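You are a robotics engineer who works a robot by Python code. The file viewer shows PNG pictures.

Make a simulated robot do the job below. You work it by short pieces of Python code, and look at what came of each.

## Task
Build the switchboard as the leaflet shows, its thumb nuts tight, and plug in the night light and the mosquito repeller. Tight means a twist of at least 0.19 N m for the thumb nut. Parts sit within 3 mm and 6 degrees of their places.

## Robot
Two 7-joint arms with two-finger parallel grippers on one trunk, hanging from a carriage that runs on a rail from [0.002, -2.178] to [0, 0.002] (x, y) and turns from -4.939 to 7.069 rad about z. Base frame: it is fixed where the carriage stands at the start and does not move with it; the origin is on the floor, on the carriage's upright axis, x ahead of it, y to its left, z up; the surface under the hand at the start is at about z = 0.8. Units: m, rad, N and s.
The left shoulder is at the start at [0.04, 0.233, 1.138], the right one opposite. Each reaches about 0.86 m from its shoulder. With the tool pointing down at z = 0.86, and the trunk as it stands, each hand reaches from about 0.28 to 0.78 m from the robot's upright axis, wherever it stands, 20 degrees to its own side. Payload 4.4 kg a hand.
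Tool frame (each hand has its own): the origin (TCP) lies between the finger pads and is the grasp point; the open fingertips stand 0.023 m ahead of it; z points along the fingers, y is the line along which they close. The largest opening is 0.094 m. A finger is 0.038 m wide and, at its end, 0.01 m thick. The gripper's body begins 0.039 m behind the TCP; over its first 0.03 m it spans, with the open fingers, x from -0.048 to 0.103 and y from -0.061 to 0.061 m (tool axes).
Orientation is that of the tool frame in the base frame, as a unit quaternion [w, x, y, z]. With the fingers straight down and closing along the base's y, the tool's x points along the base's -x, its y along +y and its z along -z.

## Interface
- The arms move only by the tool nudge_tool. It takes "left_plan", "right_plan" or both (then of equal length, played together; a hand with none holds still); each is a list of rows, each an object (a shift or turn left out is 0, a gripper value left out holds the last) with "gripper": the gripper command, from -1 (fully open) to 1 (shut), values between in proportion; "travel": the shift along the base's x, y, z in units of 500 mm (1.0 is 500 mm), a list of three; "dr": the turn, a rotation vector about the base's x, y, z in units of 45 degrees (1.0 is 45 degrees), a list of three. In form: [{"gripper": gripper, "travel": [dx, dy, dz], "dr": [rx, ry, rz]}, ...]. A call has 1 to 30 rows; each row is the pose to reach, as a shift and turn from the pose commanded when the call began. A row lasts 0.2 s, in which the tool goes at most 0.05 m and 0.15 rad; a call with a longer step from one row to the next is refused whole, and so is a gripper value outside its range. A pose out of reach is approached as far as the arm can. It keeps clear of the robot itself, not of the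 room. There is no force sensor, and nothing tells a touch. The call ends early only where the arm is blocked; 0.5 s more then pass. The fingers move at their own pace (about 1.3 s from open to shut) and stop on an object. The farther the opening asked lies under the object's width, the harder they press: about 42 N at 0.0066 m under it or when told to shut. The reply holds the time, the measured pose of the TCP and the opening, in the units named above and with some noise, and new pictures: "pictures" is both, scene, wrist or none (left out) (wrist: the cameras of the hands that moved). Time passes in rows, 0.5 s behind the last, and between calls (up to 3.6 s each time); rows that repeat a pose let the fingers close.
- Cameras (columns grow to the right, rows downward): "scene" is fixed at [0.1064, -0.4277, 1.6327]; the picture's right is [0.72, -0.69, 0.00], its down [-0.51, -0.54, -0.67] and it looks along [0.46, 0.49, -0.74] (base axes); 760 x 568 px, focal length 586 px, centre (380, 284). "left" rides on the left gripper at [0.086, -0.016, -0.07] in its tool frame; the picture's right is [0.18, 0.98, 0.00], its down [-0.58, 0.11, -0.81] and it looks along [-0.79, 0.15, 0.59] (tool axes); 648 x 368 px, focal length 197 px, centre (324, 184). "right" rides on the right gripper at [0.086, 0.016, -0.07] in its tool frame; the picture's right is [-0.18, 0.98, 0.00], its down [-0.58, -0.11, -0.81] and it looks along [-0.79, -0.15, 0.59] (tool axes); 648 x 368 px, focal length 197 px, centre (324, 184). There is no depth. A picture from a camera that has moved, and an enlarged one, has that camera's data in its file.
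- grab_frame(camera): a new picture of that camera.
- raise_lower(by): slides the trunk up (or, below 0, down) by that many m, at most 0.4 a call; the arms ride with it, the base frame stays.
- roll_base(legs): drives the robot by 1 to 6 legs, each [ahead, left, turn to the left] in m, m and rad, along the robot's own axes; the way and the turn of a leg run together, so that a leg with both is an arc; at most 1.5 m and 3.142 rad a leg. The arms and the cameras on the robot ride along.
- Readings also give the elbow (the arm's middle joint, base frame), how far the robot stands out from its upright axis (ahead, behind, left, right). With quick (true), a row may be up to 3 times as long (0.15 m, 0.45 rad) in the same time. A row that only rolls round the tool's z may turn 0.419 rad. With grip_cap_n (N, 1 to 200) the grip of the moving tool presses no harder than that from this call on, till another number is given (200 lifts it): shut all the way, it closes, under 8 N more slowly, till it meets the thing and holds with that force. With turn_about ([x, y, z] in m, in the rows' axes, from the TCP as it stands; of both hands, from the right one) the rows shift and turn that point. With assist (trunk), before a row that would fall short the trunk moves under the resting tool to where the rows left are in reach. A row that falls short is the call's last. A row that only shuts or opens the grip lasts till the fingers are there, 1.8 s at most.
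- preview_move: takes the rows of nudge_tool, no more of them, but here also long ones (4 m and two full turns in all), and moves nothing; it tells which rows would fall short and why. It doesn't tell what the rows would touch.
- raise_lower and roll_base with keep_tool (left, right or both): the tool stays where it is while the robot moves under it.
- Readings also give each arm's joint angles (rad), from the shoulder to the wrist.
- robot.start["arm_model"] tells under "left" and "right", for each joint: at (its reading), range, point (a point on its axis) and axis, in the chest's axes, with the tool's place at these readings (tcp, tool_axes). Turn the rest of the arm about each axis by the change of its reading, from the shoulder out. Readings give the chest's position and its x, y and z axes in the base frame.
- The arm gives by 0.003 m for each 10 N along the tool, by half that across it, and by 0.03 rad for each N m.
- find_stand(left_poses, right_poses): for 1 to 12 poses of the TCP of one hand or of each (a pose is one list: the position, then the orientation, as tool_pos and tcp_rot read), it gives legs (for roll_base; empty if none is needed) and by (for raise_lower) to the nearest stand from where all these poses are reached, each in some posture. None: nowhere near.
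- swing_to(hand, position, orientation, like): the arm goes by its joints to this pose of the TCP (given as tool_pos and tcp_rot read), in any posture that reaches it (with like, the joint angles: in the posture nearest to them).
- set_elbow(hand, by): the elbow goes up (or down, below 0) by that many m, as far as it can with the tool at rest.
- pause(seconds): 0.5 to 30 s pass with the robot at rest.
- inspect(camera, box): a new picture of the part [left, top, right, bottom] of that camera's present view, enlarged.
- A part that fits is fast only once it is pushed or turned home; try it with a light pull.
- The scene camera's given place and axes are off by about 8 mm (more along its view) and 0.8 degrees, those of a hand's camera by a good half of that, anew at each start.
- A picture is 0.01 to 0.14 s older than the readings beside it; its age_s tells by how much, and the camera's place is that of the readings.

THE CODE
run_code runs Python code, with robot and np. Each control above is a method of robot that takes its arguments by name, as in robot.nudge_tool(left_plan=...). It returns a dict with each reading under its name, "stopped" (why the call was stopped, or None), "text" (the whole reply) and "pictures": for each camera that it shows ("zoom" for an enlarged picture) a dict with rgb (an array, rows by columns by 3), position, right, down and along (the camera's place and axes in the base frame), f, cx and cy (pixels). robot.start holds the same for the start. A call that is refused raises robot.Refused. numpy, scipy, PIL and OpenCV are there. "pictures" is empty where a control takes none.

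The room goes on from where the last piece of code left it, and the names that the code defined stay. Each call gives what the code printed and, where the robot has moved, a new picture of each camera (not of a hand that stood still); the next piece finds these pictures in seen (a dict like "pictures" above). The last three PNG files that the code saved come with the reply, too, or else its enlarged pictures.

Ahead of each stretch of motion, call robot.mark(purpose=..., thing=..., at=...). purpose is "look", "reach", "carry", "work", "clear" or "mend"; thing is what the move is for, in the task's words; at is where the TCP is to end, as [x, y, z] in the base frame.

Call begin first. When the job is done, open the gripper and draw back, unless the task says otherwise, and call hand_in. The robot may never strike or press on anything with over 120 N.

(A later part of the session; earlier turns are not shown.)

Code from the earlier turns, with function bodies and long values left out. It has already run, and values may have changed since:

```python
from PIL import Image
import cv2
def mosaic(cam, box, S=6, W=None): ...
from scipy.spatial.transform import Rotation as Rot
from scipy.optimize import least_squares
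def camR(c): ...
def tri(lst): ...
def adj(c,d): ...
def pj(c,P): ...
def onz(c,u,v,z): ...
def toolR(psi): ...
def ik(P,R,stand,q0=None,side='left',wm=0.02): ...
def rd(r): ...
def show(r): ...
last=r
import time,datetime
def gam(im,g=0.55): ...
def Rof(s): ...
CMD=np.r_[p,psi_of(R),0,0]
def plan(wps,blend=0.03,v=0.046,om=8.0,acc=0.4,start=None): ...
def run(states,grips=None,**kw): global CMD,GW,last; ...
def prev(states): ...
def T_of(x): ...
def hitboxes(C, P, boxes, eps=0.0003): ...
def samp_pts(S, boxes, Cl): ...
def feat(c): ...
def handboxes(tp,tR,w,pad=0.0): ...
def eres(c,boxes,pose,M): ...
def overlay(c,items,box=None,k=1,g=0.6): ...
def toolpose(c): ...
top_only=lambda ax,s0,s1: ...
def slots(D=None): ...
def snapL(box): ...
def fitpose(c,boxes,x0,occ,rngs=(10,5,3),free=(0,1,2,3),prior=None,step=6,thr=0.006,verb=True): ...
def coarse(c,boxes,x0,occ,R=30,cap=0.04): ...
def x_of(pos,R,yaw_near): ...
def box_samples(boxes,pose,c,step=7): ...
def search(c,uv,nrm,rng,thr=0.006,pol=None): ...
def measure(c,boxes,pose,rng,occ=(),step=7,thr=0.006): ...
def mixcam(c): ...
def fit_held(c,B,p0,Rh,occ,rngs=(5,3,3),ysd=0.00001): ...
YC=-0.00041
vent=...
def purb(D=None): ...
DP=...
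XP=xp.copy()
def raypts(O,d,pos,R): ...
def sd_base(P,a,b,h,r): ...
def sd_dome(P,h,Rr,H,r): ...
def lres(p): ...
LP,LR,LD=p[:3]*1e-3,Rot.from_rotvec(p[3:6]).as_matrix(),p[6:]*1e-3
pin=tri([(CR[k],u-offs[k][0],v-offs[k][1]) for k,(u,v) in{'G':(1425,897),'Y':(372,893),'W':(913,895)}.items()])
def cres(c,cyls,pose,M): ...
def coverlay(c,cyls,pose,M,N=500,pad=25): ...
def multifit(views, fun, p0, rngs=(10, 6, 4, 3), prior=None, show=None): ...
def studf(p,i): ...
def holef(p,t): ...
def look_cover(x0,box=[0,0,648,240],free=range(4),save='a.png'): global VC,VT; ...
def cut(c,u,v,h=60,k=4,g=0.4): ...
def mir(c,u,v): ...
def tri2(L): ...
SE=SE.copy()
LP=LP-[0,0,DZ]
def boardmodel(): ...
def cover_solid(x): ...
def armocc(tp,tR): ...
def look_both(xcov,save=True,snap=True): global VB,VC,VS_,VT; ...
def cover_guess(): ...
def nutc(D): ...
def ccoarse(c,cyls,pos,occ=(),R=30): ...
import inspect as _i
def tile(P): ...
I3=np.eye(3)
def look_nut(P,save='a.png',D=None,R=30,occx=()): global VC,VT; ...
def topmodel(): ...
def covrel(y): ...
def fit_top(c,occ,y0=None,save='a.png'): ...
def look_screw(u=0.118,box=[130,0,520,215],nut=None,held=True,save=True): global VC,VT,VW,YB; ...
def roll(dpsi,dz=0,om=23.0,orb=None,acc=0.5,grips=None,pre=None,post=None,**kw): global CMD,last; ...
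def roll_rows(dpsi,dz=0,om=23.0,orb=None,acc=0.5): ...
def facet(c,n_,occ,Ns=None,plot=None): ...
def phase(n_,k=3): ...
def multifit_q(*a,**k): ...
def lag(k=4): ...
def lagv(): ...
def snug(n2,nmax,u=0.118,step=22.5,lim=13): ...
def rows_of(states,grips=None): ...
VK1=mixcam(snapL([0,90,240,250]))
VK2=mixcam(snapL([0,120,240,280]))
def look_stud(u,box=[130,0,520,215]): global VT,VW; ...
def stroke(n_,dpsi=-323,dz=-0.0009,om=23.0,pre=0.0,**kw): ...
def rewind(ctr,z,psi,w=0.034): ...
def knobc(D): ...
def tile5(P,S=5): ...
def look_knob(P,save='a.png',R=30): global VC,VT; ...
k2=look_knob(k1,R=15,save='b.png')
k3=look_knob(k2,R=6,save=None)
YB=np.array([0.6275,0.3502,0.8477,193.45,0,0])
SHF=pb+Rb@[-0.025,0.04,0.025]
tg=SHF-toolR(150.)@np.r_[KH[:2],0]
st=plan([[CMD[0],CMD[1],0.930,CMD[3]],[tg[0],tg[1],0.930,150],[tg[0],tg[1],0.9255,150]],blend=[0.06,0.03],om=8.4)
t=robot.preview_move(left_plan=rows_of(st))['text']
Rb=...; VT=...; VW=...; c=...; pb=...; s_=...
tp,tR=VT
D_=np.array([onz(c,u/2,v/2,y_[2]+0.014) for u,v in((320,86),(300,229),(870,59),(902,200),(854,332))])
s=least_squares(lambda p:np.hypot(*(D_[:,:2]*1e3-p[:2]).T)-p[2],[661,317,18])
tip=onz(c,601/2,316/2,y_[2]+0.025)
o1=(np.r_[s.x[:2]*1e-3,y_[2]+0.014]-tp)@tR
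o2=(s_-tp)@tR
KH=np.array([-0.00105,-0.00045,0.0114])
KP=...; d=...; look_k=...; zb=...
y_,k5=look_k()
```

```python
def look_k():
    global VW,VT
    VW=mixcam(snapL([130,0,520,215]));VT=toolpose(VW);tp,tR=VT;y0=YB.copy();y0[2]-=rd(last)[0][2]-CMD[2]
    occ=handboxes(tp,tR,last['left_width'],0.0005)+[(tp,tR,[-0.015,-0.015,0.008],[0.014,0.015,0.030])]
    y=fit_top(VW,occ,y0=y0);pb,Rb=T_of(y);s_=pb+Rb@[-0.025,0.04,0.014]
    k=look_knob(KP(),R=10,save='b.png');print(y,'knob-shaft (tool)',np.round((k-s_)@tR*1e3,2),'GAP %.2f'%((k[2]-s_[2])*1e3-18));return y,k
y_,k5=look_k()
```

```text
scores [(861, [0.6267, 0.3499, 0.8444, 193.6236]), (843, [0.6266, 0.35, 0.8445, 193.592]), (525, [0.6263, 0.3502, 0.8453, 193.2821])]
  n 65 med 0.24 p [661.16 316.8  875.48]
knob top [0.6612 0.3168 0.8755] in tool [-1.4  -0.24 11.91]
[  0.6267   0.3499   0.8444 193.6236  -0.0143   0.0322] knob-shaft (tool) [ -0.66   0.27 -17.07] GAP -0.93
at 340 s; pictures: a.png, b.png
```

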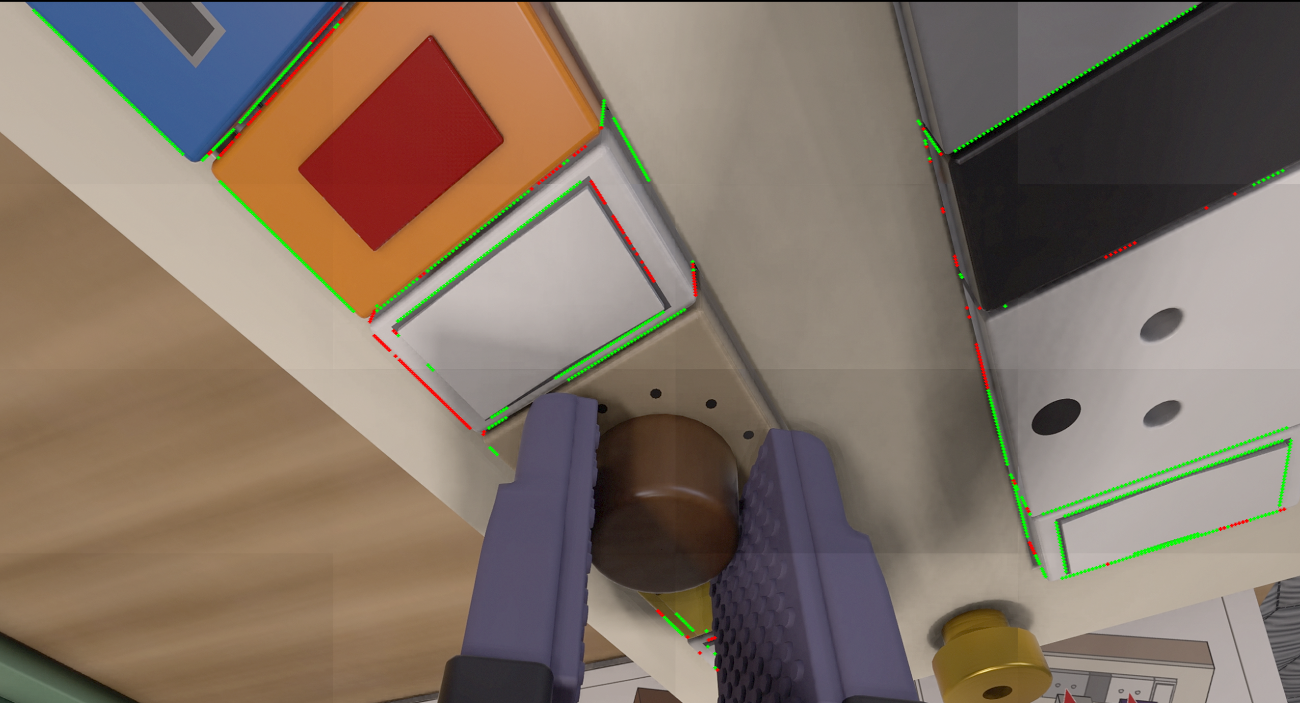

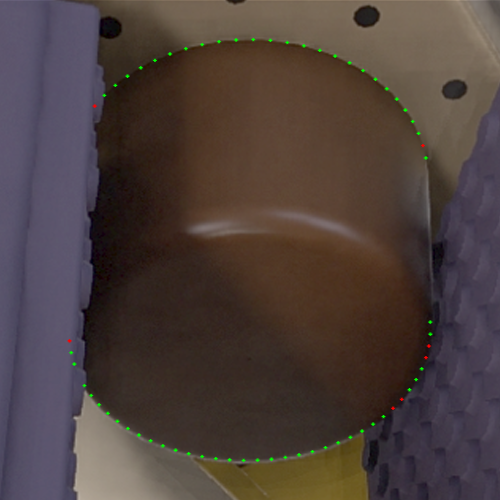

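```python
run(plan([[CMD[0],CMD[1],0.8932,150]],v=0.004))
y_,k5=look_k()
```

```text
rows 4 t 340.4 stop None pos [0.6608 0.3167 0.8926] err mm [ 0.7 -1.  -0.6] rot mrad [ 7.7 -2.1  1.6] w 0.0269 q [1.269, 2.002, -1.655, 1.641, 1.67, -1.208, -0.094] cz 1.1311
  scores [(585, [0.6276, 0.3505, 0.8499, 193.5137]), (579, [0.6274, 0.3505, 0.8501, 193.423]), (526, [0.6279, 0.3502, 0.8492, 193.7508])]
  n 64 med 0.22 p [661.22 316.91 881.36]
knob top [0.6612 0.3169 0.8814] in tool [-1.38 -0.19 11.84]
[  0.6276   0.3505   0.8499 193.5137  -0.0796   0.0566] knob-shaft (tool) [ -0.21  -0.4  -17.43] GAP -0.57
at 340 s; pictures: scene, a.png, b.png
```

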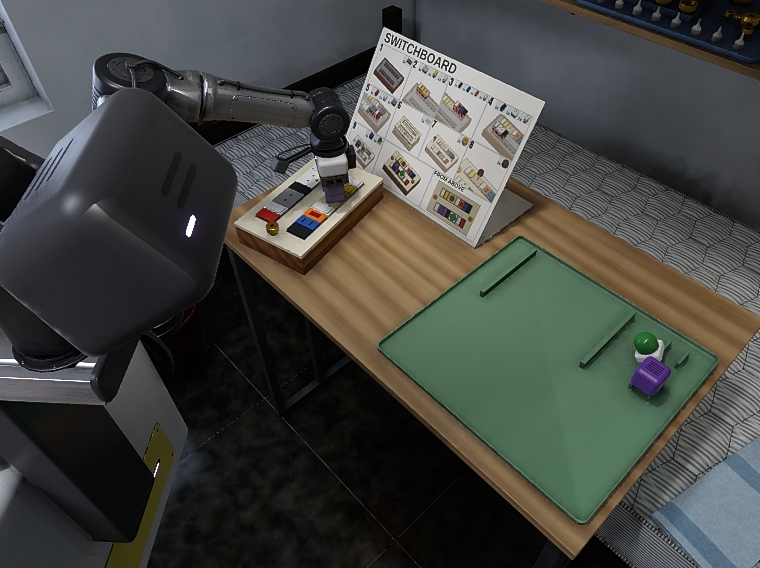

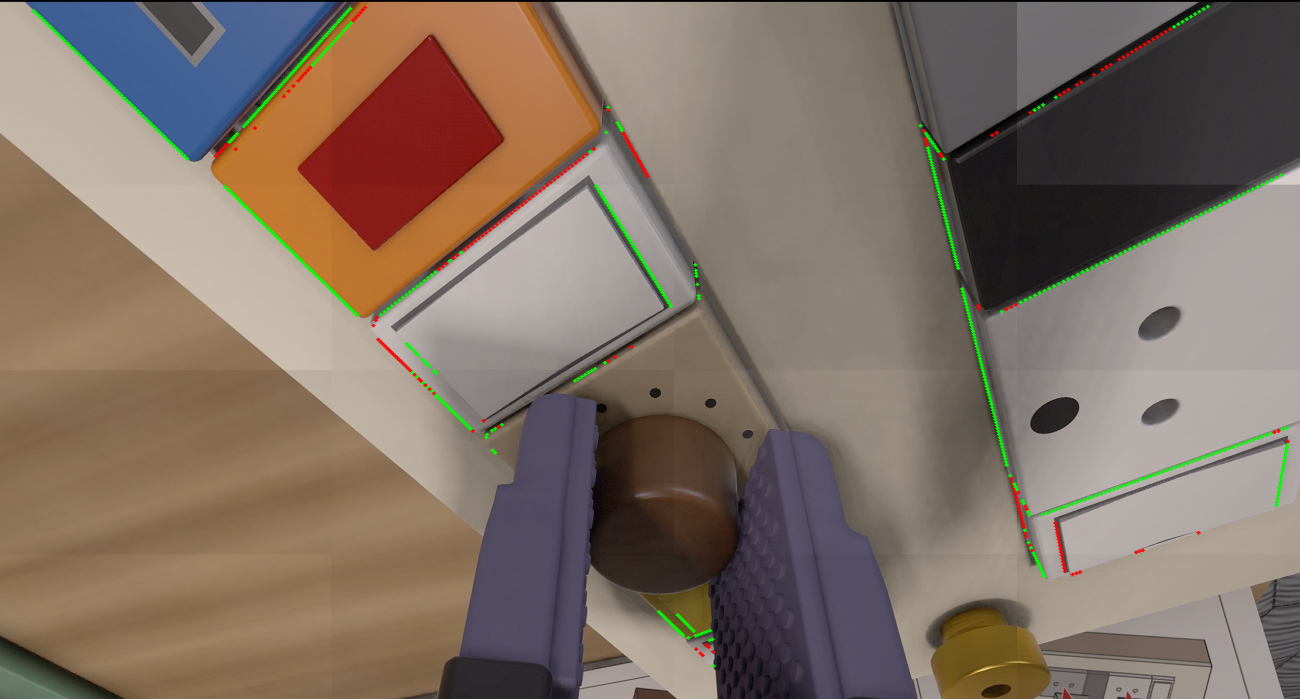

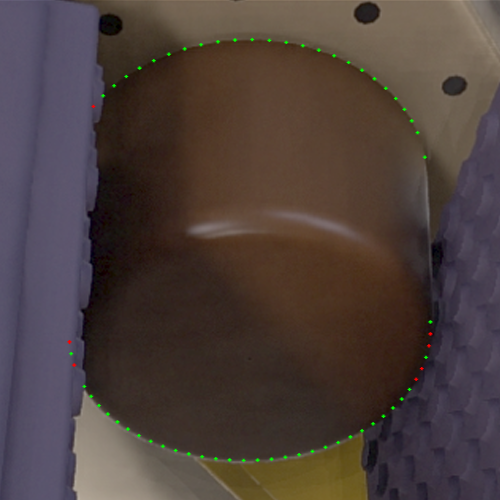

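```python
print(XP,DP,LP,LR,LD,pin)
for z in (0.8045,0.806,0.808): print('purple pin',z,onz(VK1,102,266,z))
for z in (0.8045,0.806,0.808):
    a=onz(VK1,501,530,z);b=onz(VK2,418,458,z);print('light pin',z,a,b,'local',(a-LP)@LR*1e3,(b-LP)@LR*1e3)
print('rib',onz(VK1,325,228,0.804),onz(VK1,375,240,0.804),onz(VK1,474,408,0.804),tri([(VK1,222,305),(VK2,76,260)]),tri([(VK1,398,484),(VK2,288,428)]))
sc=adj(mosaic('scene',[615,320,700,410]),SE);feat(sc);VSP=sc
x,M=fitpose(sc,purb(),coarse(sc,purb(),XP,[]),[],rngs=(5,3,3));print(x)
Image.fromarray(np.hstack([cv2.resize(gam(sc['rgb'],0.6),None,fx=1.8,fy=1.8,interpolation=cv2.INTER_CUBIC)])).save('a.png')
for psi in (90,270):
    g=np.array([0.7543,-0.3407,0.853,psi]);st=plan([[CMD[0],CMD[1],0.935,CMD[3]],[g[0],g[1],0.935,g[3]],g],blend=[0.025,0.035]);print(psi,len(st));prev(st)
```

```text
[  0.7543  -0.3407   0.8617 -89.9723   0.       0.    ] [0.0421 0.0441 0.0432 0.0094] [ 0.8118 -0.3173  0.816 ] [[ 0.2826  0.9424 -0.179 ]
 [-0.7762  0.3343  0.5346]
 [ 0.5636 -0.0121  0.8259]] [0.0393 0.0393 0.019  0.0051 0.0179 0.0477 0.0183] [ 0.8125 -0.329   0.8097]
purple pin 0.8045 [ 0.7596 -0.3545  0.8045]
purple pin 0.806 [ 0.757  -0.3527  0.806 ]
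purple pin 0.808 [ 0.7536 -0.3501  0.808 ]
light pin 0.8045 [ 0.8082 -0.3293  0.8045] [ 0.808  -0.3299  0.8045] local [  1.8144  -7.3558 -15.322 ] [  2.2651  -7.6787 -15.6343]
light pin 0.806 [ 0.805  -0.3277  0.806 ] [ 0.8042 -0.328   0.806 ] local [  0.542   -9.8285 -12.674 ] [  0.5647 -10.6549 -12.7016]
light pin 0.808 [ 0.8008 -0.3256  0.808 ] [ 0.7992 -0.3255  0.808 ] local [ -1.1546 -13.1255  -9.1433] [ -1.7026 -14.6233  -8.7914]
rib [ 0.7376 -0.3281  0.804 ] [ 0.737  -0.3235  0.804 ] [ 0.772  -0.3235  0.804 ] [ 0.7377 -0.3288  0.8181] [ 0.7732 -0.3246  0.8177]
  fit n=137 med 0.10 inl 0.92 sd [0.69 0.1  0.85 0.24]
[  0.7541  -0.3407   0.862  -90.099    0.       0.    ]
90 20
left hand would fall short: row 19, 20 (row 19: the arm is stretched; short by 0.009 m and 0.0 rad; the last pose is in reach with the trunk moved by -0.05 m; with assist the robot looks for a place from which the rows are in reach)
270 20
left hand would fall short: row 19, 20 (row 19: the arm is stretched; short by 0.009 m and 0.0 rad; the last pose is in reach with the trunk moved by -0.05 m; with assist the robot looks for a place from which the rows are in reach)
at 340 s; pictures: scene, a.png
```

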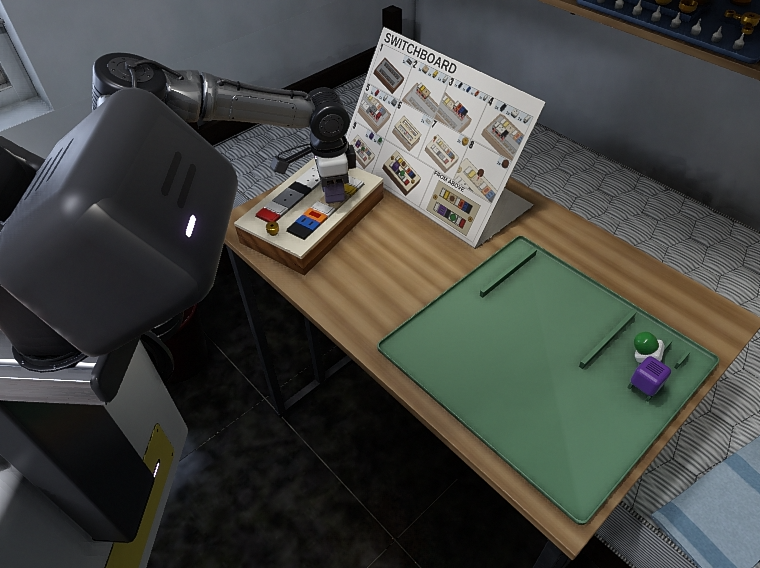

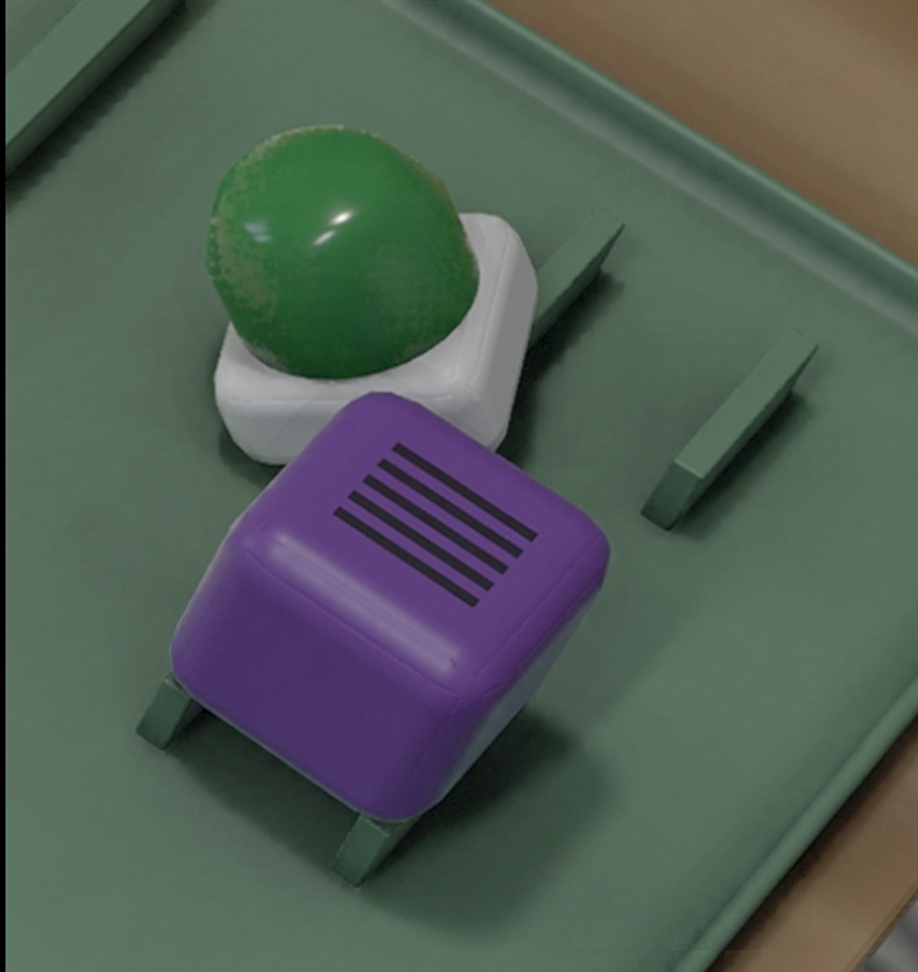

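```python
print(last['text'])
cp=np.array(last['chest position']);q0=np.array(last['left_joint angles'])
import itertools
pb,Rb=T_of(YB);WS=pb+Rb@[-0.05,-0.04,0.014];GS=pb+Rb@[0.025,-0.04,0.014];print(WS,GS)
def Rtool(zax,yax):
    z=np.array(zax)/np.linalg.norm(zax);y=np.array(yax)-z*np.dot(yax,z);y/=np.linalg.norm(y);return np.stack([np.cross(y,z),y,z],1)
RLa=Rtool(-LR[:,2],LR[:,1]);RLb=Rtool(-LR[:,2],-LR[:,1]);print(RLa[:,0],RLb[:,0])
P_=[('pur',[0.7543,-0.3407,0.862],toolR(90)),('purH',[0.7543,-0.3407,0.935],toolR(90)),('wsH',[*WS[:2],0.95],toolR(193.5)),('ws',[*WS[:2],0.905],toolR(193.5)),('wsH13',[*WS[:2],0.95],toolR(13.5)),('La',LP+LR[:,2]*0.028,RLa),('Lb',LP+LR[:,2]*0.028,RLb),('gsH',[*GS[:2],0.935],toolR(103.5)),('gs',[*GS[:2],0.89],toolR(103.5))]
for dz in(0,-0.04,-0.06):
    print('dz',dz)
    for n,P,R in P_:
        q,e,mg,el=ik(P,R,(-0.051,-46.5,cp[2]+dz),q0=np.array([1.3,1.5,-1.6,1.4,1.6,-1.3,0.]));print('  ',n,np.round(q,2),'err %.4f mg %.2f'%(e,mg),np.round(el,2))
print(ik(CMD[:3],Rof(CMD),(-0.051,-46.5,cp[2]),q0=q0))
```

```text
clock: 340.4
left_tool_pos: [0.6608, 0.3167, 0.8926]
left_tcp_rot: [0.0, 0.258, 0.966, 0.004]
left_width: 0.0269
left_joint angles: [1.269, 2.002, -1.655, 1.641, 1.67, -1.208, -0.094]
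left_elbow: [0.3684, 0.4133, 1.1651]
right_tool_pos: [0.1844, -0.6438, 1.1537]
right_tcp_rot: [0.0, 0.394, 0.919, 0.0]
right_width: 0.0939
right_joint angles: [1.709, 0.75, -1.251, 1.527, 1.662, -1.988, 0.812]
right_elbow: [-0.1135, -0.6144, 1.1803]
left joints allow a turn about the tool's z of: [2.793, -3.142]
trunk travel left (down, up): [-0.268, 0.502]
robot x, y, heading: [-0.0016, -0.0533, -0.809]
stands out: [0.612, 0.161, 0.786, 0.548]
chest position: [-0.0006, -0.0503, 1.1311]
chest axes: [[0.6877, -0.726, 0.0], [0.726, 0.6877, -0.0002], [0.0002, 0.0001, 1.0]]
[0.6668 0.4007 0.8617] [0.5939 0.3833 0.8617]
[-0.2826  0.7762 -0.5636] [ 0.2826 -0.7762  0.5636]
dz 0
   pur [ 1.38  0.24 -1.17  0.19  1.19 -1.45 -0.83] err 0.0025 mg 0.16 [ 0.49 -0.14  1.07]
   purH [ 1.49  0.34 -1.39  0.38  1.4  -1.56 -0.72] err 0.0001 mg 0.34 [ 0.52 -0.12  1.11]
   wsH [ 1.05  2.08 -1.49  1.44  1.88 -1.24  0.37] err 0.0000 mg 0.49 [0.36 0.41 1.21]
   ws [ 1.06  2.03 -1.6   1.43  1.89 -1.13  0.36] err 0.0000 mg 0.53 [0.37 0.41 1.2 ]
   wsH13 [ 1.24  2.07 -1.54  1.44  1.77 -1.34 -2.74] err 0.0000 mg 0.26 [0.35 0.42 1.18]
   La [ 1.07  0.62 -0.85  0.79  1.27 -1.01 -0.47] err 0.0000 mg 0.75 [0.54 0.01 1.  ]
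   Lb [ 1.08  0.05  0.9   0.79 -0.22 -1.35  2.06] err 0.0000 mg 0.45 [ 0.46 -0.14  0.97]
   gsH [ 1.04  2.24 -1.58  1.74  1.84 -1.1  -1.09] err 0.0000 mg 0.33 [0.3  0.43 1.24]
   gs [ 0.96  2.18 -1.67  1.72  1.87 -0.94 -1.09] err 0.0000 mg 0.39 [0.33 0.42 1.24]
dz -0.04
   pur [ 1.44  0.29 -1.29  0.3   1.3  -1.52 -0.77] err 0.0001 mg 0.26 [ 0.51 -0.13  1.05]
   purH [ 1.56  0.35 -1.44  0.4   1.45 -1.6  -0.71] err 0.0000 mg 0.36 [ 0.52 -0.11  1.09]
   wsH [ 1.02  2.11 -1.38  1.44  1.89 -1.32  0.37] err 0.0000 mg 0.46 [0.35 0.41 1.18]
   ws [ 1.05  2.07 -1.5   1.44  1.88 -1.23  0.37] err 0.0000 mg 0.49 [0.36 0.41 1.17]
   wsH13 [ 1.19  2.09 -1.42  1.44  1.78 -1.42 -2.75] err 0.0000 mg 0.25 [0.34 0.42 1.16]
   La [ 1.13  0.67 -0.92  0.86  1.31 -1.05 -0.4 ] err 0.0000 mg 0.83 [0.55 0.02 0.98]
   Lb [ 1.26 -0.05  1.27  0.86 -0.59 -1.37  1.9 ] err 0.0000 mg 0.35 [ 0.45 -0.17  0.99]
   gsH [ 1.09  2.28 -1.49  1.75  1.83 -1.24 -1.08] err 0.0000 mg 0.29 [0.29 0.43 1.19]
   gs [ 1.03  2.23 -1.59  1.74  1.85 -1.08 -1.09] err 0.0000 mg 0.33 [0.3  0.43 1.2 ]
dz -0.06
   pur [ 1.47  0.32 -1.36  0.35  1.37 -1.54 -0.74] err 0.0001 mg 0.32 [ 0.51 -0.12  1.04]
   purH [ 1.59  0.34 -1.46  0.39  1.47 -1.63 -0.72] err 0.0001 mg 0.35 [ 0.52 -0.12  1.08]
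   wsH [ 1.    2.12 -1.33  1.44  1.9  -1.36  0.36] err 0.0000 mg 0.44 [0.35 0.41 1.17]
   ws [ 1.04  2.09 -1.45  1.44  1.88 -1.27  0.37] err 0.0000 mg 0.48 [0.35 0.41 1.15]
   wsH13 [ 1.16  2.1  -1.36  1.44  1.79 -1.46 -2.75] err 0.0000 mg 0.25 [0.34 0.42 1.14]
   La [ 1.17  0.69 -0.96  0.89  1.33 -1.07 -0.37] err 0.0000 mg 0.85 [0.55 0.02 0.97]
   Lb [ 1.36 -0.07  1.45  0.89 -0.76 -1.35  1.84] err 0.0000 mg 0.33 [ 0.45 -0.18  1.  ]
   gsH [ 1.11  2.29 -1.44  1.75  1.84 -1.3  -1.08] err 0.0000 mg 0.27 [0.28 0.43 1.17]
   gs [ 1.06  2.26 -1.54  1.75  1.84 -1.16 -1.08] err 0.0000 mg 0.31 [0.29 0.43 1.18]
(array([ 0.903 ,  2.0047, -1.4831,  1.6381,  1.8371, -1.0388, -0.1391]), np.float64(2.328792021899066e-06), np.float64(0.5609308549531438), array([0.3849, 0.3966, 1.2132]))
at 340 s; pictures: none, as the robot has not moved
```

```python
g=np.array([0.7540,-0.3412,0.8627,90.])
st=plan([[CMD[0],CMD[1],0.940,CMD[3]],[g[0],g[1],0.952,g[3]]],blend=0.03)
t=robot.preview_move(left_plan=rows_of(st))['text'];print(t)
if t.startswith('every'):
    robot.mark(purpose='clear',thing='regulator knob',at=[float(CMD[0]),float(CMD[1]),0.94])
    run([CMD.copy()],{0:0.040})
    robot.mark(purpose='reach',thing='mosquito repeller',at=[float(a) for a in g[:3]])
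    run(st,{4:0.054})
    r=robot.raise_lower(by=-0.058);last=r;CMD[2]-=0.058;show(r);print(CMD)
    VP1=mixcam(snapL([200,30,520,230]));VP1T=toolpose(VP1);Image.fromarray(cv2.resize(gam(VP1['rgb'],0.5),None,fx=0.8,fy=0.8,interpolation=cv2.INTER_AREA)).save('a.png')
```

```text
every row is in reach
rows 1 t 341.2 stop None pos [0.6602 0.317  0.8935] err mm [ 0.1 -0.7  0.3] rot mrad [-0.4  6.3  1.6] w 0.0399 q [1.271, 2.002, -1.651, 1.637, 1.679, -1.216, -0.101] cz 1.1314
rows 18 t 345.2 stop None pos [ 0.7547 -0.3416  0.9515] err mm [ 0.7 -0.4 -0.5] rot mrad [-0.   2.8 -1.4] w 0.0539 q [1.524, 0.347, -1.398, 0.405, 1.41, -1.592, -0.707] cz 1.1243
t 346.6 stop None pos [ 0.7545 -0.3417  0.8947] psi 90.16 zaxis [ 0.0028 -0.0028 -1.    ] w 0.0539 q [1.527, 0.346, -1.407, 0.398, 1.419, -1.588, -0.71] chest [0.0005, -0.0509, 1.0647]
[ 0.754  -0.3412  0.894  90.      0.      0.    ]
at 347 s; pictures: scene, right, left, a.png
```

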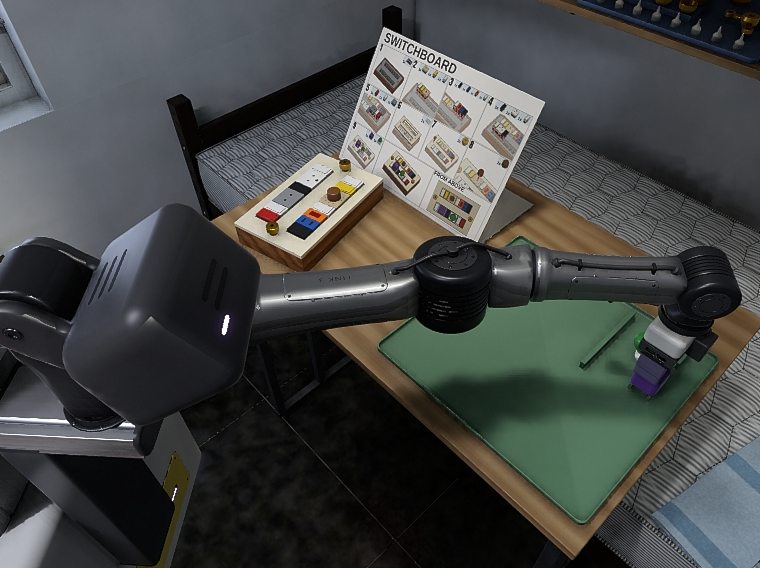

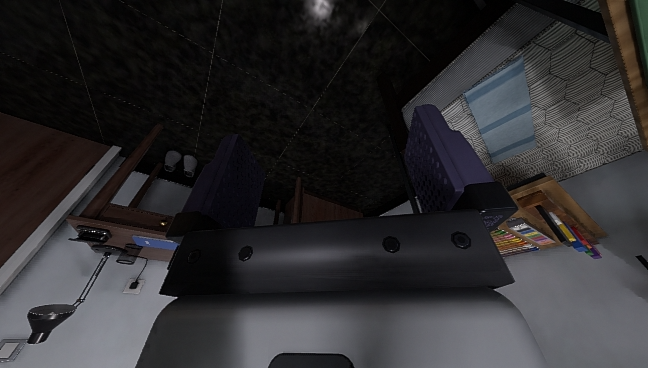

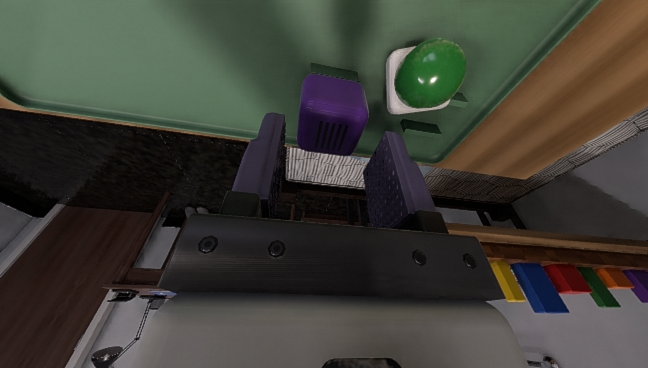

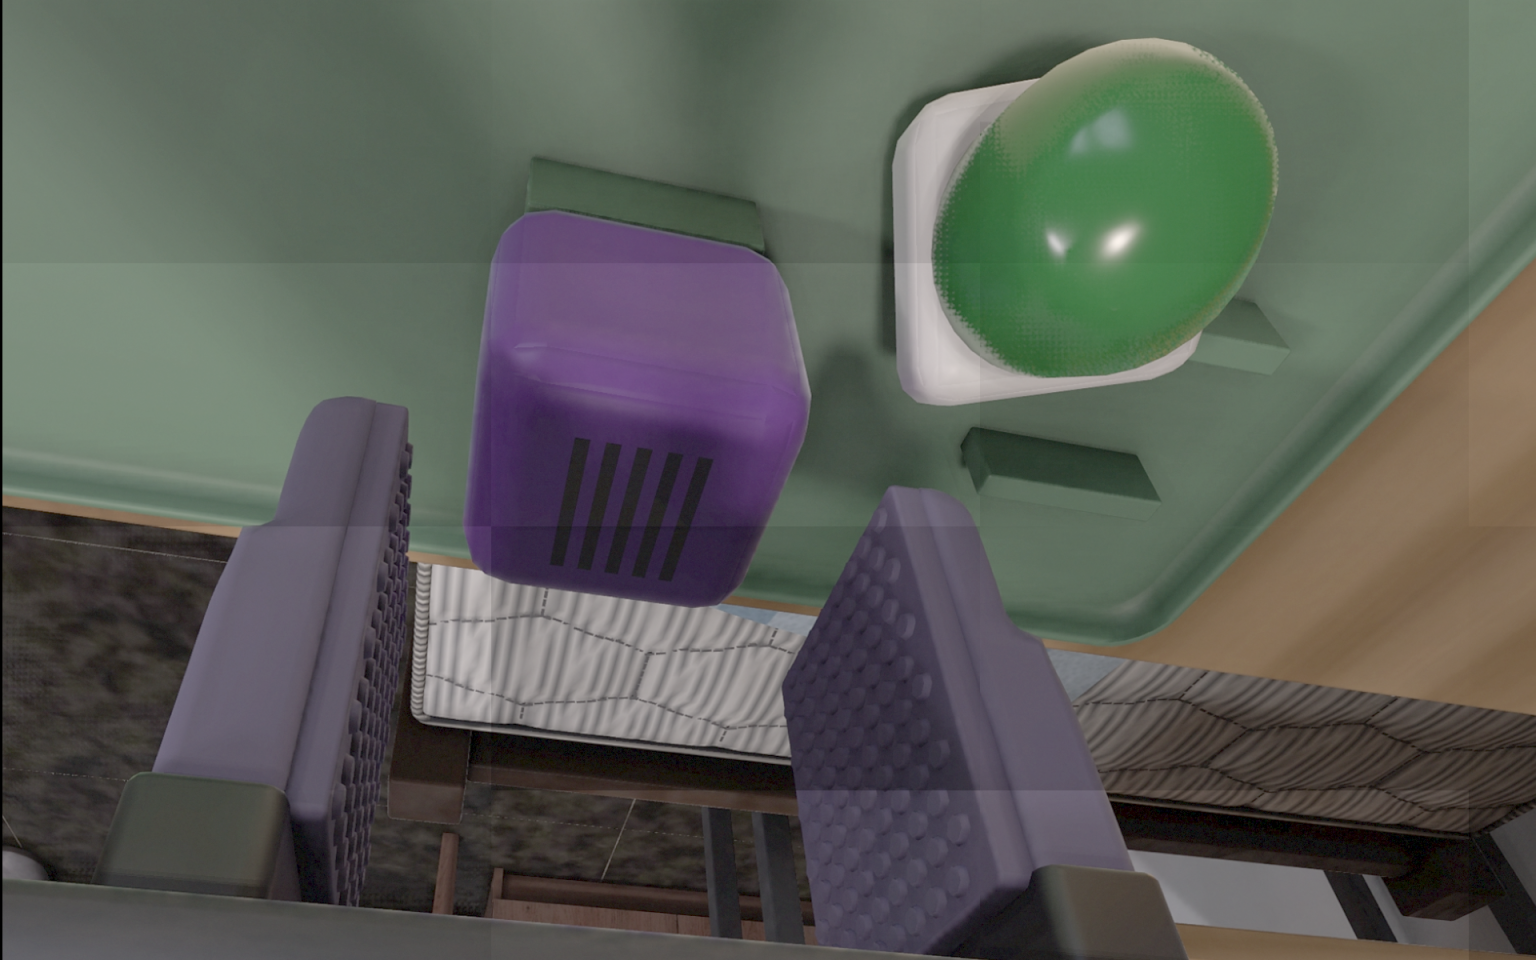

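```python
tp,tR=VP1T;occ=handboxes(tp,tR,last['left_width'],0.0005)
x=coarse(VP1,purb(),XP,occ,R=30);x,M=fitpose(VP1,purb(),x,occ,rngs=(8,5,3));print(x,'in tool',(x[:3]-tp)@tR*1e3)
Image.fromarray(overlay(VP1,[(purb(),T_of(x),M)],k=None)).save('a.png')
cs=np.array([(576,438),(713,460),(672,581),(550,564)])/0.8
for z in(0.861,0.862,0.863):
    V=np.array([onz(VP1,*u,z) for u in cs]);print(z,V.mean(0),np.linalg.norm(V-np.roll(V,1,0),axis=1)*1e3,np.degrees(np.arctan2(*(V[0]-V[3]+V[1]-V[2])[1::-1])))
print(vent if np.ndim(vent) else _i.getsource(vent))
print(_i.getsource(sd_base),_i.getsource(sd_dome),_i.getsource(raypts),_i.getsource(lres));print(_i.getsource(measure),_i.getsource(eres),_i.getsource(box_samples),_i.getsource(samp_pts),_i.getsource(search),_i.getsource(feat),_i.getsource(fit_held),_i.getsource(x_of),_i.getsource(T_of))
```

```text
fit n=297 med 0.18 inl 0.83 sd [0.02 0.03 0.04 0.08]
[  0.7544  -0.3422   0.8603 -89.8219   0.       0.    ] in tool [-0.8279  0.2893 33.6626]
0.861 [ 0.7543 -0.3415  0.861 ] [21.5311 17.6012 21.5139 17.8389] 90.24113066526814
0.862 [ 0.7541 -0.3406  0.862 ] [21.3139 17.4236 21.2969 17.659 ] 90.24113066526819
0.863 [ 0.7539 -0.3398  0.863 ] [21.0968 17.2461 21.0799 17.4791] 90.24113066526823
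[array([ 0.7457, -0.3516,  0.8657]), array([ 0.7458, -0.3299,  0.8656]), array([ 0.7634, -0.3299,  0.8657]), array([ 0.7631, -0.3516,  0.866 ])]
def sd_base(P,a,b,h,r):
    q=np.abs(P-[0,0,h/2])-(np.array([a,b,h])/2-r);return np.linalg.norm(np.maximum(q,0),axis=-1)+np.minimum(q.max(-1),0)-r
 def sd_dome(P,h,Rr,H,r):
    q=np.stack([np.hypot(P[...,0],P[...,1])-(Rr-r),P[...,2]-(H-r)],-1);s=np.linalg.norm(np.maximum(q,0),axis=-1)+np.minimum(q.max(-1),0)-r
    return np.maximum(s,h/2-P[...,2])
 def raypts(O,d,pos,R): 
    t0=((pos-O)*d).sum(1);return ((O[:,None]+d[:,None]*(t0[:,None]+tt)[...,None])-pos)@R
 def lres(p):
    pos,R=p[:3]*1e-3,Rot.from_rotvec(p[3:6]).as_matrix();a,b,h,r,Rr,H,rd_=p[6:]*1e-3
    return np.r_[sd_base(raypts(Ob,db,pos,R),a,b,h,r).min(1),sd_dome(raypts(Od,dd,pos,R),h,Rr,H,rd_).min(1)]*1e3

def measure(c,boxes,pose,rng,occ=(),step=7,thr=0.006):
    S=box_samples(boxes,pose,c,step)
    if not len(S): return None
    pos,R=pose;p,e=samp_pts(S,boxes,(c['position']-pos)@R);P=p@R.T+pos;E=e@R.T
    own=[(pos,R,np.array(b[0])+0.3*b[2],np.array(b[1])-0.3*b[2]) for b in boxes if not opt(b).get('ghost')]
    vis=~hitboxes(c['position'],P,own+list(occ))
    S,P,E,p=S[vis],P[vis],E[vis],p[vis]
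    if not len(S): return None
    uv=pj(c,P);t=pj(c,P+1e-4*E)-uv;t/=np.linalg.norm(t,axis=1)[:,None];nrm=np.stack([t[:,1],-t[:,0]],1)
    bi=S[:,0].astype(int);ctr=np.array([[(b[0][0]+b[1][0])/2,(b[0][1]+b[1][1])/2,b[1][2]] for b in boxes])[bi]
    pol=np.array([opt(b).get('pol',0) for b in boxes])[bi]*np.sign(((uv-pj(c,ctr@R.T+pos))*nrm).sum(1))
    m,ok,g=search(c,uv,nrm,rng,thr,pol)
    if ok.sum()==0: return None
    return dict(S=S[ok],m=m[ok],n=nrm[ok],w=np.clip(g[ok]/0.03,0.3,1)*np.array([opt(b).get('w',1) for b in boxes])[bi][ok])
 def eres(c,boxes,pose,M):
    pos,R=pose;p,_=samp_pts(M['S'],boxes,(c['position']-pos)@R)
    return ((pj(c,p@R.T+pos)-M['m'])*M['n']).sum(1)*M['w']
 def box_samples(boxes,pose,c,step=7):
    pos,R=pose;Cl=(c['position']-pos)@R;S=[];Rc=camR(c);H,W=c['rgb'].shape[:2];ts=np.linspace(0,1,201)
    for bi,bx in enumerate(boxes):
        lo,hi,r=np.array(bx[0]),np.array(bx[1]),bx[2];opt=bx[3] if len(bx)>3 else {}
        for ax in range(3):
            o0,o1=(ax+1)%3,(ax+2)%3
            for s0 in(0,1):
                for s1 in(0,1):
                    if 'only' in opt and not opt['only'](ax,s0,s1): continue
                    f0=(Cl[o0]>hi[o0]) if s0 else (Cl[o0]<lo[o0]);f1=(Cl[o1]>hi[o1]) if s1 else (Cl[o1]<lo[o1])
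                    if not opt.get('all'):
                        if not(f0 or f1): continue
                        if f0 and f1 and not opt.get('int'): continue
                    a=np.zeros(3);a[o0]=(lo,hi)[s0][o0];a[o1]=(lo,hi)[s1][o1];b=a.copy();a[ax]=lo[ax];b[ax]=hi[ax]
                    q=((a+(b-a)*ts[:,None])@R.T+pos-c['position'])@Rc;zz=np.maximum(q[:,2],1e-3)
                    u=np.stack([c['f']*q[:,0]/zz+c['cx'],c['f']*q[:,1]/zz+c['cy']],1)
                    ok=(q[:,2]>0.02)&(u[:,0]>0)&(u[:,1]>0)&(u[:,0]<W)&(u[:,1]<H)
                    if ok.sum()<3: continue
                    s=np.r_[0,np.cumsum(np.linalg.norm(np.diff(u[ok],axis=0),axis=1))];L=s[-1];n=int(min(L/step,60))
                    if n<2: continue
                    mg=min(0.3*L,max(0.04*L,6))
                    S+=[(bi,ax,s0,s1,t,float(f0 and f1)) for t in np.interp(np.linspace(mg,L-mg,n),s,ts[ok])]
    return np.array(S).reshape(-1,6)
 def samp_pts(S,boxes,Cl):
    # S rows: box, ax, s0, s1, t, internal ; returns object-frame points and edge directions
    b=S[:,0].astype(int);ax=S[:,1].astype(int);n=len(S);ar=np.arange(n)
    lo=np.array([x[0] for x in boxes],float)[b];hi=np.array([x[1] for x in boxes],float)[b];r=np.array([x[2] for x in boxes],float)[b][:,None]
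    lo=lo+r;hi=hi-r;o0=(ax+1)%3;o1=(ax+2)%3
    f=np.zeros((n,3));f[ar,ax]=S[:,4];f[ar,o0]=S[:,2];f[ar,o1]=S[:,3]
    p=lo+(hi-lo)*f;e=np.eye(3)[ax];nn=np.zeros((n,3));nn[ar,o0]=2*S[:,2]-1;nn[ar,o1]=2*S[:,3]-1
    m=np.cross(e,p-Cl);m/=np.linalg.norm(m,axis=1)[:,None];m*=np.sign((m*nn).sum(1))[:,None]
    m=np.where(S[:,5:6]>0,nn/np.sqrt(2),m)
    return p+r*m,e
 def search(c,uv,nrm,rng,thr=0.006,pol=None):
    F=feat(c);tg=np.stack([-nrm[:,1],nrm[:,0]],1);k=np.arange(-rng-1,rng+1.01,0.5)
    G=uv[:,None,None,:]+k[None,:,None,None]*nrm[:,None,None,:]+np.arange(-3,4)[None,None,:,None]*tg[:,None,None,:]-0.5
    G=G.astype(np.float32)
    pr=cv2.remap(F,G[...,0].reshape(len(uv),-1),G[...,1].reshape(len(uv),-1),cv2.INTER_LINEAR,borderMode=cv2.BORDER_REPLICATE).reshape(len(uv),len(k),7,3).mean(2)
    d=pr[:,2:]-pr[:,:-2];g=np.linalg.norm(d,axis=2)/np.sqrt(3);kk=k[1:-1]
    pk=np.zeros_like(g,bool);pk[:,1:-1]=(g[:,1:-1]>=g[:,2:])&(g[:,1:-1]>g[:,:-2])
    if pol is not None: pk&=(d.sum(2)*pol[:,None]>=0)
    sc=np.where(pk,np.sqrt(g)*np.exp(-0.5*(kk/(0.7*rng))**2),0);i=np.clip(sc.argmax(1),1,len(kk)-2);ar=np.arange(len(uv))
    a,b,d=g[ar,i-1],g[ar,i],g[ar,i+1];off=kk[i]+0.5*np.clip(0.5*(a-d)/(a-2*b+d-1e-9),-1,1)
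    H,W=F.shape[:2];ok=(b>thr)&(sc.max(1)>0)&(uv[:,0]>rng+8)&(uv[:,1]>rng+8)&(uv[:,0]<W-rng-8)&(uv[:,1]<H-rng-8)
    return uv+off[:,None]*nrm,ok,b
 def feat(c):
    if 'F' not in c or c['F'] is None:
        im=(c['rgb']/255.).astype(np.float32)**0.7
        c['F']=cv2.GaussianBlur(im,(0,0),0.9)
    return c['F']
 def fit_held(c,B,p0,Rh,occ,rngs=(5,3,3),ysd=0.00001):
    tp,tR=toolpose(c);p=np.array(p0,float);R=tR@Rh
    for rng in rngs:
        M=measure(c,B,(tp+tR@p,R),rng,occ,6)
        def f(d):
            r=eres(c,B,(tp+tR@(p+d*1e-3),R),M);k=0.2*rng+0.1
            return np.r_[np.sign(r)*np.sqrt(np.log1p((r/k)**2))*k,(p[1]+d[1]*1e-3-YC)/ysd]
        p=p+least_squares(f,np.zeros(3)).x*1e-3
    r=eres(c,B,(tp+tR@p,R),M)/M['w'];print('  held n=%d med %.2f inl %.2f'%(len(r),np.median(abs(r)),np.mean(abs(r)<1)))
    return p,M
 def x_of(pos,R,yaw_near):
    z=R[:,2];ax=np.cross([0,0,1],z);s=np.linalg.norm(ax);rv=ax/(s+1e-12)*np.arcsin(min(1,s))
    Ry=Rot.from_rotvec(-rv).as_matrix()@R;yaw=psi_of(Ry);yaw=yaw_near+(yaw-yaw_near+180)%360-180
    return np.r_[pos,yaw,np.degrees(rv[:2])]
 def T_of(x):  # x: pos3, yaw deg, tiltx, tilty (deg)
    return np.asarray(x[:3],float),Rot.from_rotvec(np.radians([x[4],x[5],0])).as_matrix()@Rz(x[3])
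at 347 s; pictures: a.png
```

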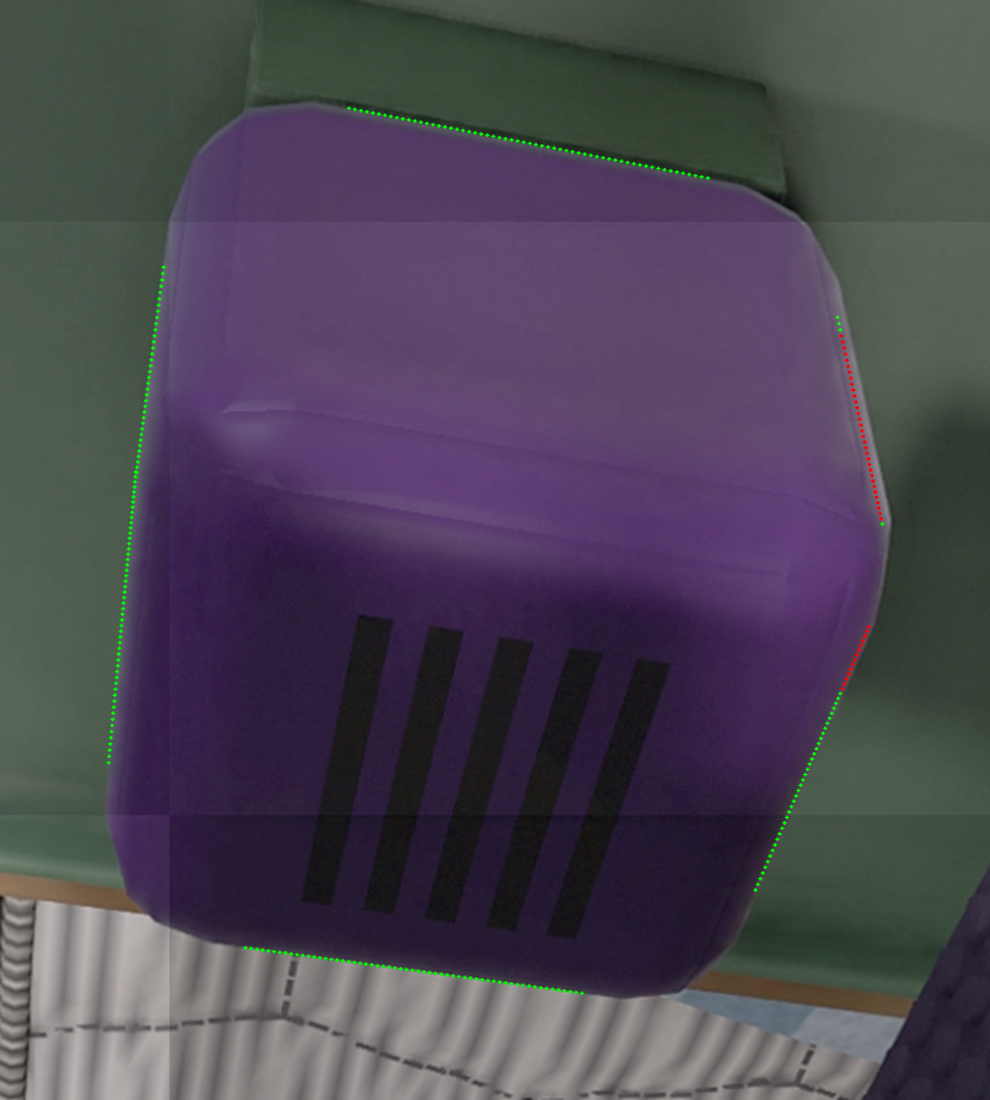

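```python
TT=np.arange(-0.04,0.0401,0.0005)
def rmin(sdf,O,d,ctr,pos,R):
    t0=((ctr-O)*d).sum(1);P=((O+d[:,None]*(t0[:,None]+TT)[...,None])-pos)@R;s=sdf(P);i=np.clip(s.argmin(1),1,len(TT)-2);ar=np.arange(len(s))
    return s[ar,i],t0+TT[i]
def rays_of(c,U):
    d=np.c_[(U[:,0]-c['cx'])/c['f'],(U[:,1]-c['cy'])/c['f'],np.ones(len(U))]@camR(c).T;return d/np.linalg.norm(d,axis=1)[:,None]
def sil(c,sdf,ctr,pos,R,n=140):
    u0=pj(c,ctr);a=np.arange(n)*2*np.pi/n;e=np.c_[np.cos(a),np.sin(a)];lo=np.zeros(n);hi=np.full(n,c['f']*0.06/((ctr-c['position'])@c['along'])*1.5)
    for i in range(14):
        m=(lo+hi)/2;s,t=rmin(sdf,c['position'],rays_of(c,u0+e*m[:,None]),ctr,pos,R);lo=np.where(s<0,m,lo);hi=np.where(s<0,hi,m)
    U=u0+e*m[:,None];tg=np.roll(U,-1,0)-np.roll(U,1,0);tg/=np.linalg.norm(tg,axis=1)[:,None]
    return U,np.c_[tg[:,1],-tg[:,0]],c['position']+rays_of(c,U)*t[:,None]
def lparts(D):
    a,b,h,r,Rr,H,rd_=D
    return [(lambda P:sd_base(P,a,b,h,r),h/2),(lambda P:sd_dome(P,h,Rr,H,rd_),(H+h)/2)]
def lmeasure(c,D,pos,R,rng,occ,thr=0.008):
    ps=lparts(D);out=[]
    for i,(sdf,zc_) in enumerate(ps):
        ctr=pos+R[:,2]*zc_;U,N,P=sil(c,sdf,ctr,pos,R);d=c['position']-P;d/=np.linalg.norm(d,axis=1)[:,None]
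        Q=((P[:,None]+d[:,None]*np.arange(0,0.05,0.0005)[None,:,None])-pos)@R;vis=ps[1-i][0](Q).min(1)>0.0008
        vis&=~hitboxes(c['position'],P,list(occ));m,ok,g=search(c,U,N,rng,thr);ok&=vis;out.append((m[ok],U[ok]))
    return out
def lresid(c,D,pos,R,M):
    return np.concatenate([rmin(sdf,c['position'],rays_of(c,m),pos+R[:,2]*zc_,pos,R)[0] for (sdf,zc_),(m,U) in zip(lparts(D),M) if len(m)])*1e3
def lshow(c,D,pos,R,M,N=520):
    r=lresid(c,D,pos,R,M);m=np.vstack([a for a,b in M]);U=np.vstack([sil(c,sdf,pos+R[:,2]*zc_,pos,R)[0] for sdf,zc_ in lparts(D)]);ce=(U.min(0)+U.max(0))/2;h=np.ptp(U,axis=0).max()/2+25;k=N/2/h
    im=cv2.warpAffine(gam(c['rgb'],0.6),np.array([[k,0,(h-ce[0])*k+0.5*k-0.5],[0,k,(h-ce[1])*k+0.5*k-0.5]]),(N,N),flags=cv2.INTER_CUBIC)
    for a in U: cv2.circle(im,tuple(np.int32(((a-ce+h)*k-0.5)*16)),12,(0,0,255),-1,cv2.LINE_AA,4)
    for a,e in zip(m,r): cv2.circle(im,tuple(np.int32(((a-ce+h)*k-0.5)*16)),16,(0,255,0) if abs(e)<0.25 else (255,0,0),-1,cv2.LINE_AA,4)
    return im
xp_=x.copy();po=[(*T_of(xp_),b[0]-np.array([.001,.001,.001]),b[1]+np.array([.001,.001,.001])) for b in purb()]
LVS=[(VP1,occ+po),(VK1,po),(VK2,po),(VSP,po)]
def lfit(LVS,pos0,R0,D0,rngs=(16,10,6,4),fitD=True,psd=0.7):
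    nv=len(LVS);p=np.r_[np.zeros(6),np.zeros(7),np.zeros(3*(nv-1))]
    def un(p,i): return np.array(D0)+p[6:13]*1e-3*fitD,pos0+p[:3]*1e-3+(p[10+3*i:13+3*i]*1e-3 if i else 0),Rot.from_rotvec(p[3:6]*0.01).as_matrix()@R0
    for rng in rngs:
        Ms=[lmeasure(c,*un(p,i),rng,o) for i,(c,o) in enumerate(LVS)]
        def f(q):
            r=np.concatenate([lresid(c,*un(q,i),M) for i,((c,o),M) in enumerate(zip(LVS,Ms))]);k=0.04*rng+0.05
            return np.r_[np.sign(r)*np.sqrt(np.log1p((r/k)**2))*k/0.3,q[6:13]/2,q[13:]/psd,(un(q,0)[0][0]-un(q,0)[0][1])*1e3/0.3]
        s=least_squares(f,p,diff_step=None,max_nfev=12,jac='2-point',x_scale=1.0);p=s.x
    print('med',np.median(abs(s.fun))*0.3,'shifts',np.round(p[13:],2));T=[lshow(c,*un(p,i),M) for i,((c,o),M) in enumerate(zip(LVS,Ms))]
    Image.fromarray(np.hstack(T[:3]) if nv<4 else np.vstack([np.hstack(T[:2]),np.hstack(T[2:4])])).save('a.png');return un(p,0)
t0=time.time();LD2,LP2,LR2=lfit(LVS,LP+[0,-0.001,-0.0007],LR,LD);print(time.time()-t0,LD2,LP2,LR2)
```

```text
med 0.059378387267894926 shifts [ 0.36  0.1   0.05 -0.05 -0.18 -0.08  0.24  0.86  0.6 ]
58.838093280792236 [0.0397 0.0395 0.0199 0.0061 0.0178 0.0483 0.018 ] [ 0.8116 -0.3187  0.8152] [[ 0.2816  0.939  -0.1977]
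 [-0.7777  0.344   0.5261]
 [ 0.562   0.0056  0.8271]]
at 347 s; pictures: a.png
```

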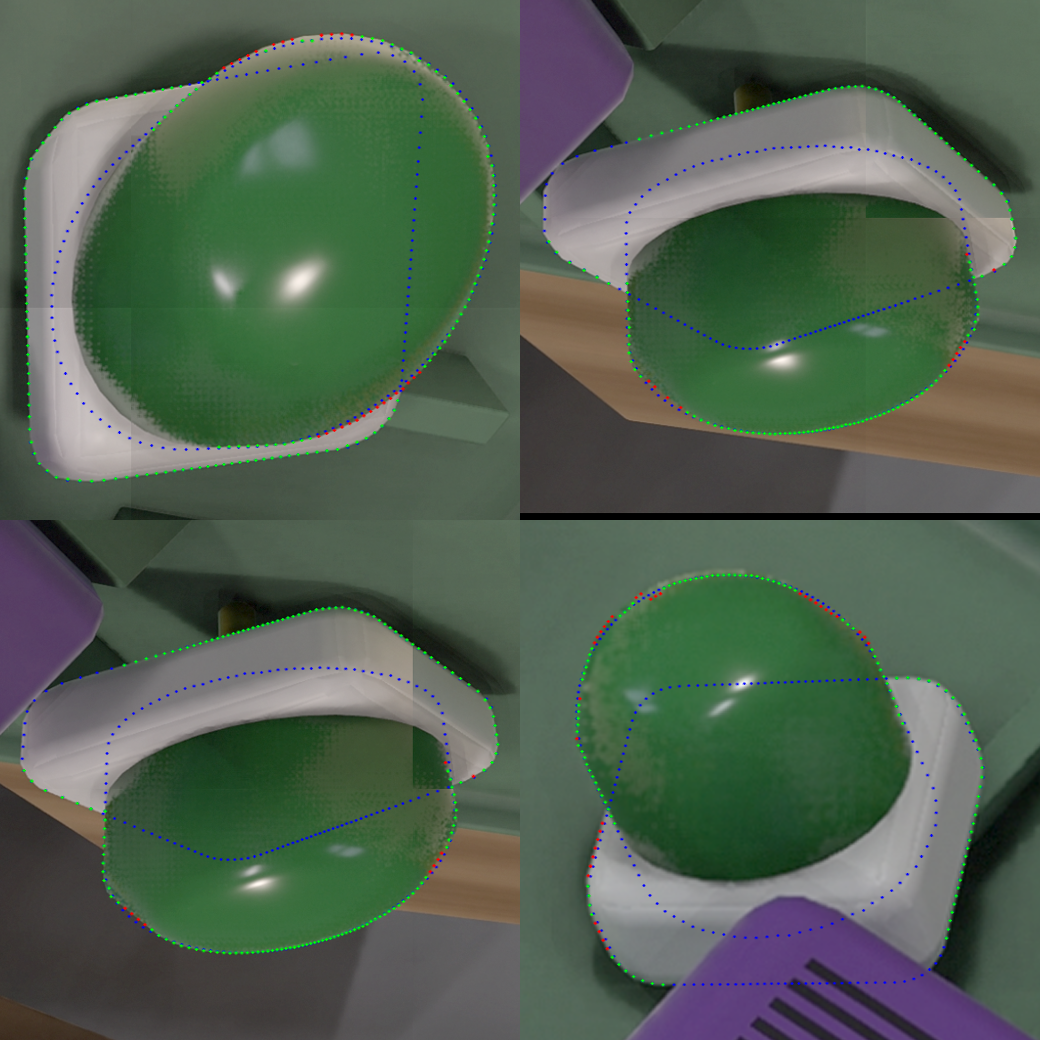

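```python
def hand_pts(w):
    P=[]
    for tp_,tR_,lo,hi in handboxes(np.zeros(3),I3,w,0.0012)[:4]+[(0,0,[-0.048,-0.061,-0.069],[0.03,0.061,-0.039]),(0,0,[0.06,-0.04,-0.10],[0.105,0.01,-0.05])]:
        G=np.meshgrid(*[np.linspace(a,b,int((b-a)/0.002)+2) for a,b in zip(lo,hi)]);P.append(np.stack([g.ravel() for g in G],1))
    return np.vstack(P)
def lclear(P): Q=(P-LP2)@LR2;return min(f(Q).min() for f,_ in lparts(LD2))
g=np.array([0.7544,-0.3415,0.8607-0.021+0.023,90.2]);g[:2]-=(toolR(90)@[0,YC,0])[:2]
for w in(0.054,0.052,0.050): print(w,[round(lclear(hand_pts(w)@toolR(g[3]).T+g[:3]+[0,0,dz])*1e3,1) for dz in(0,0.005,0.015)])
def ventb(V): return [([-V[0]/2,k*V[1]-V[2]/2,-0.0001],[V[0]/2,k*V[1]+V[2]/2,0],0,{'ghost':1,'all':1,'only':top_only}) for k in range(-2,3)]
VD=np.array([0.0216,0.00388,0.0022]);xv=np.r_[0.7544,-0.3418,0.8607,-89.8,0,0]
for rng in(4,3):
    M=measure(VP1,ventb(VD),T_of(xv),rng,(),4,thr=0.002)
    s=least_squares(lambda p:eres(VP1,ventb(VD+p[:3]*1e-3),T_of(xv+np.r_[p[3:5]*1e-3,0,p[5],0,0]),M),np.zeros(6),loss='soft_l1',f_scale=0.3);VD=VD+s.x[:3]*1e-3;xv=xv+np.r_[s.x[3:5]*1e-3,0,s.x[5],0,0]
print(VD*1e3,xv,np.median(abs(s.fun)),len(s.fun));Image.fromarray(overlay(VP1,[(ventb(VD),T_of(xv),M)],k=None)).save('b.png')
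prev(plan([g],v=0.02))
```

```text
0.054 [np.float64(-0.6), np.float64(2.1), np.float64(6.4)]
0.052 [np.float64(0.1), np.float64(2.7), np.float64(6.8)]
0.05 [np.float64(0.9), np.float64(3.2), np.float64(7.2)]
[21.8111  3.9741  1.9641] [  0.7543  -0.3417   0.8607 -89.8552   0.       0.    ] 0.04269640334328277 440
every row is in reach
at 347 s; pictures: scene, b.png
```

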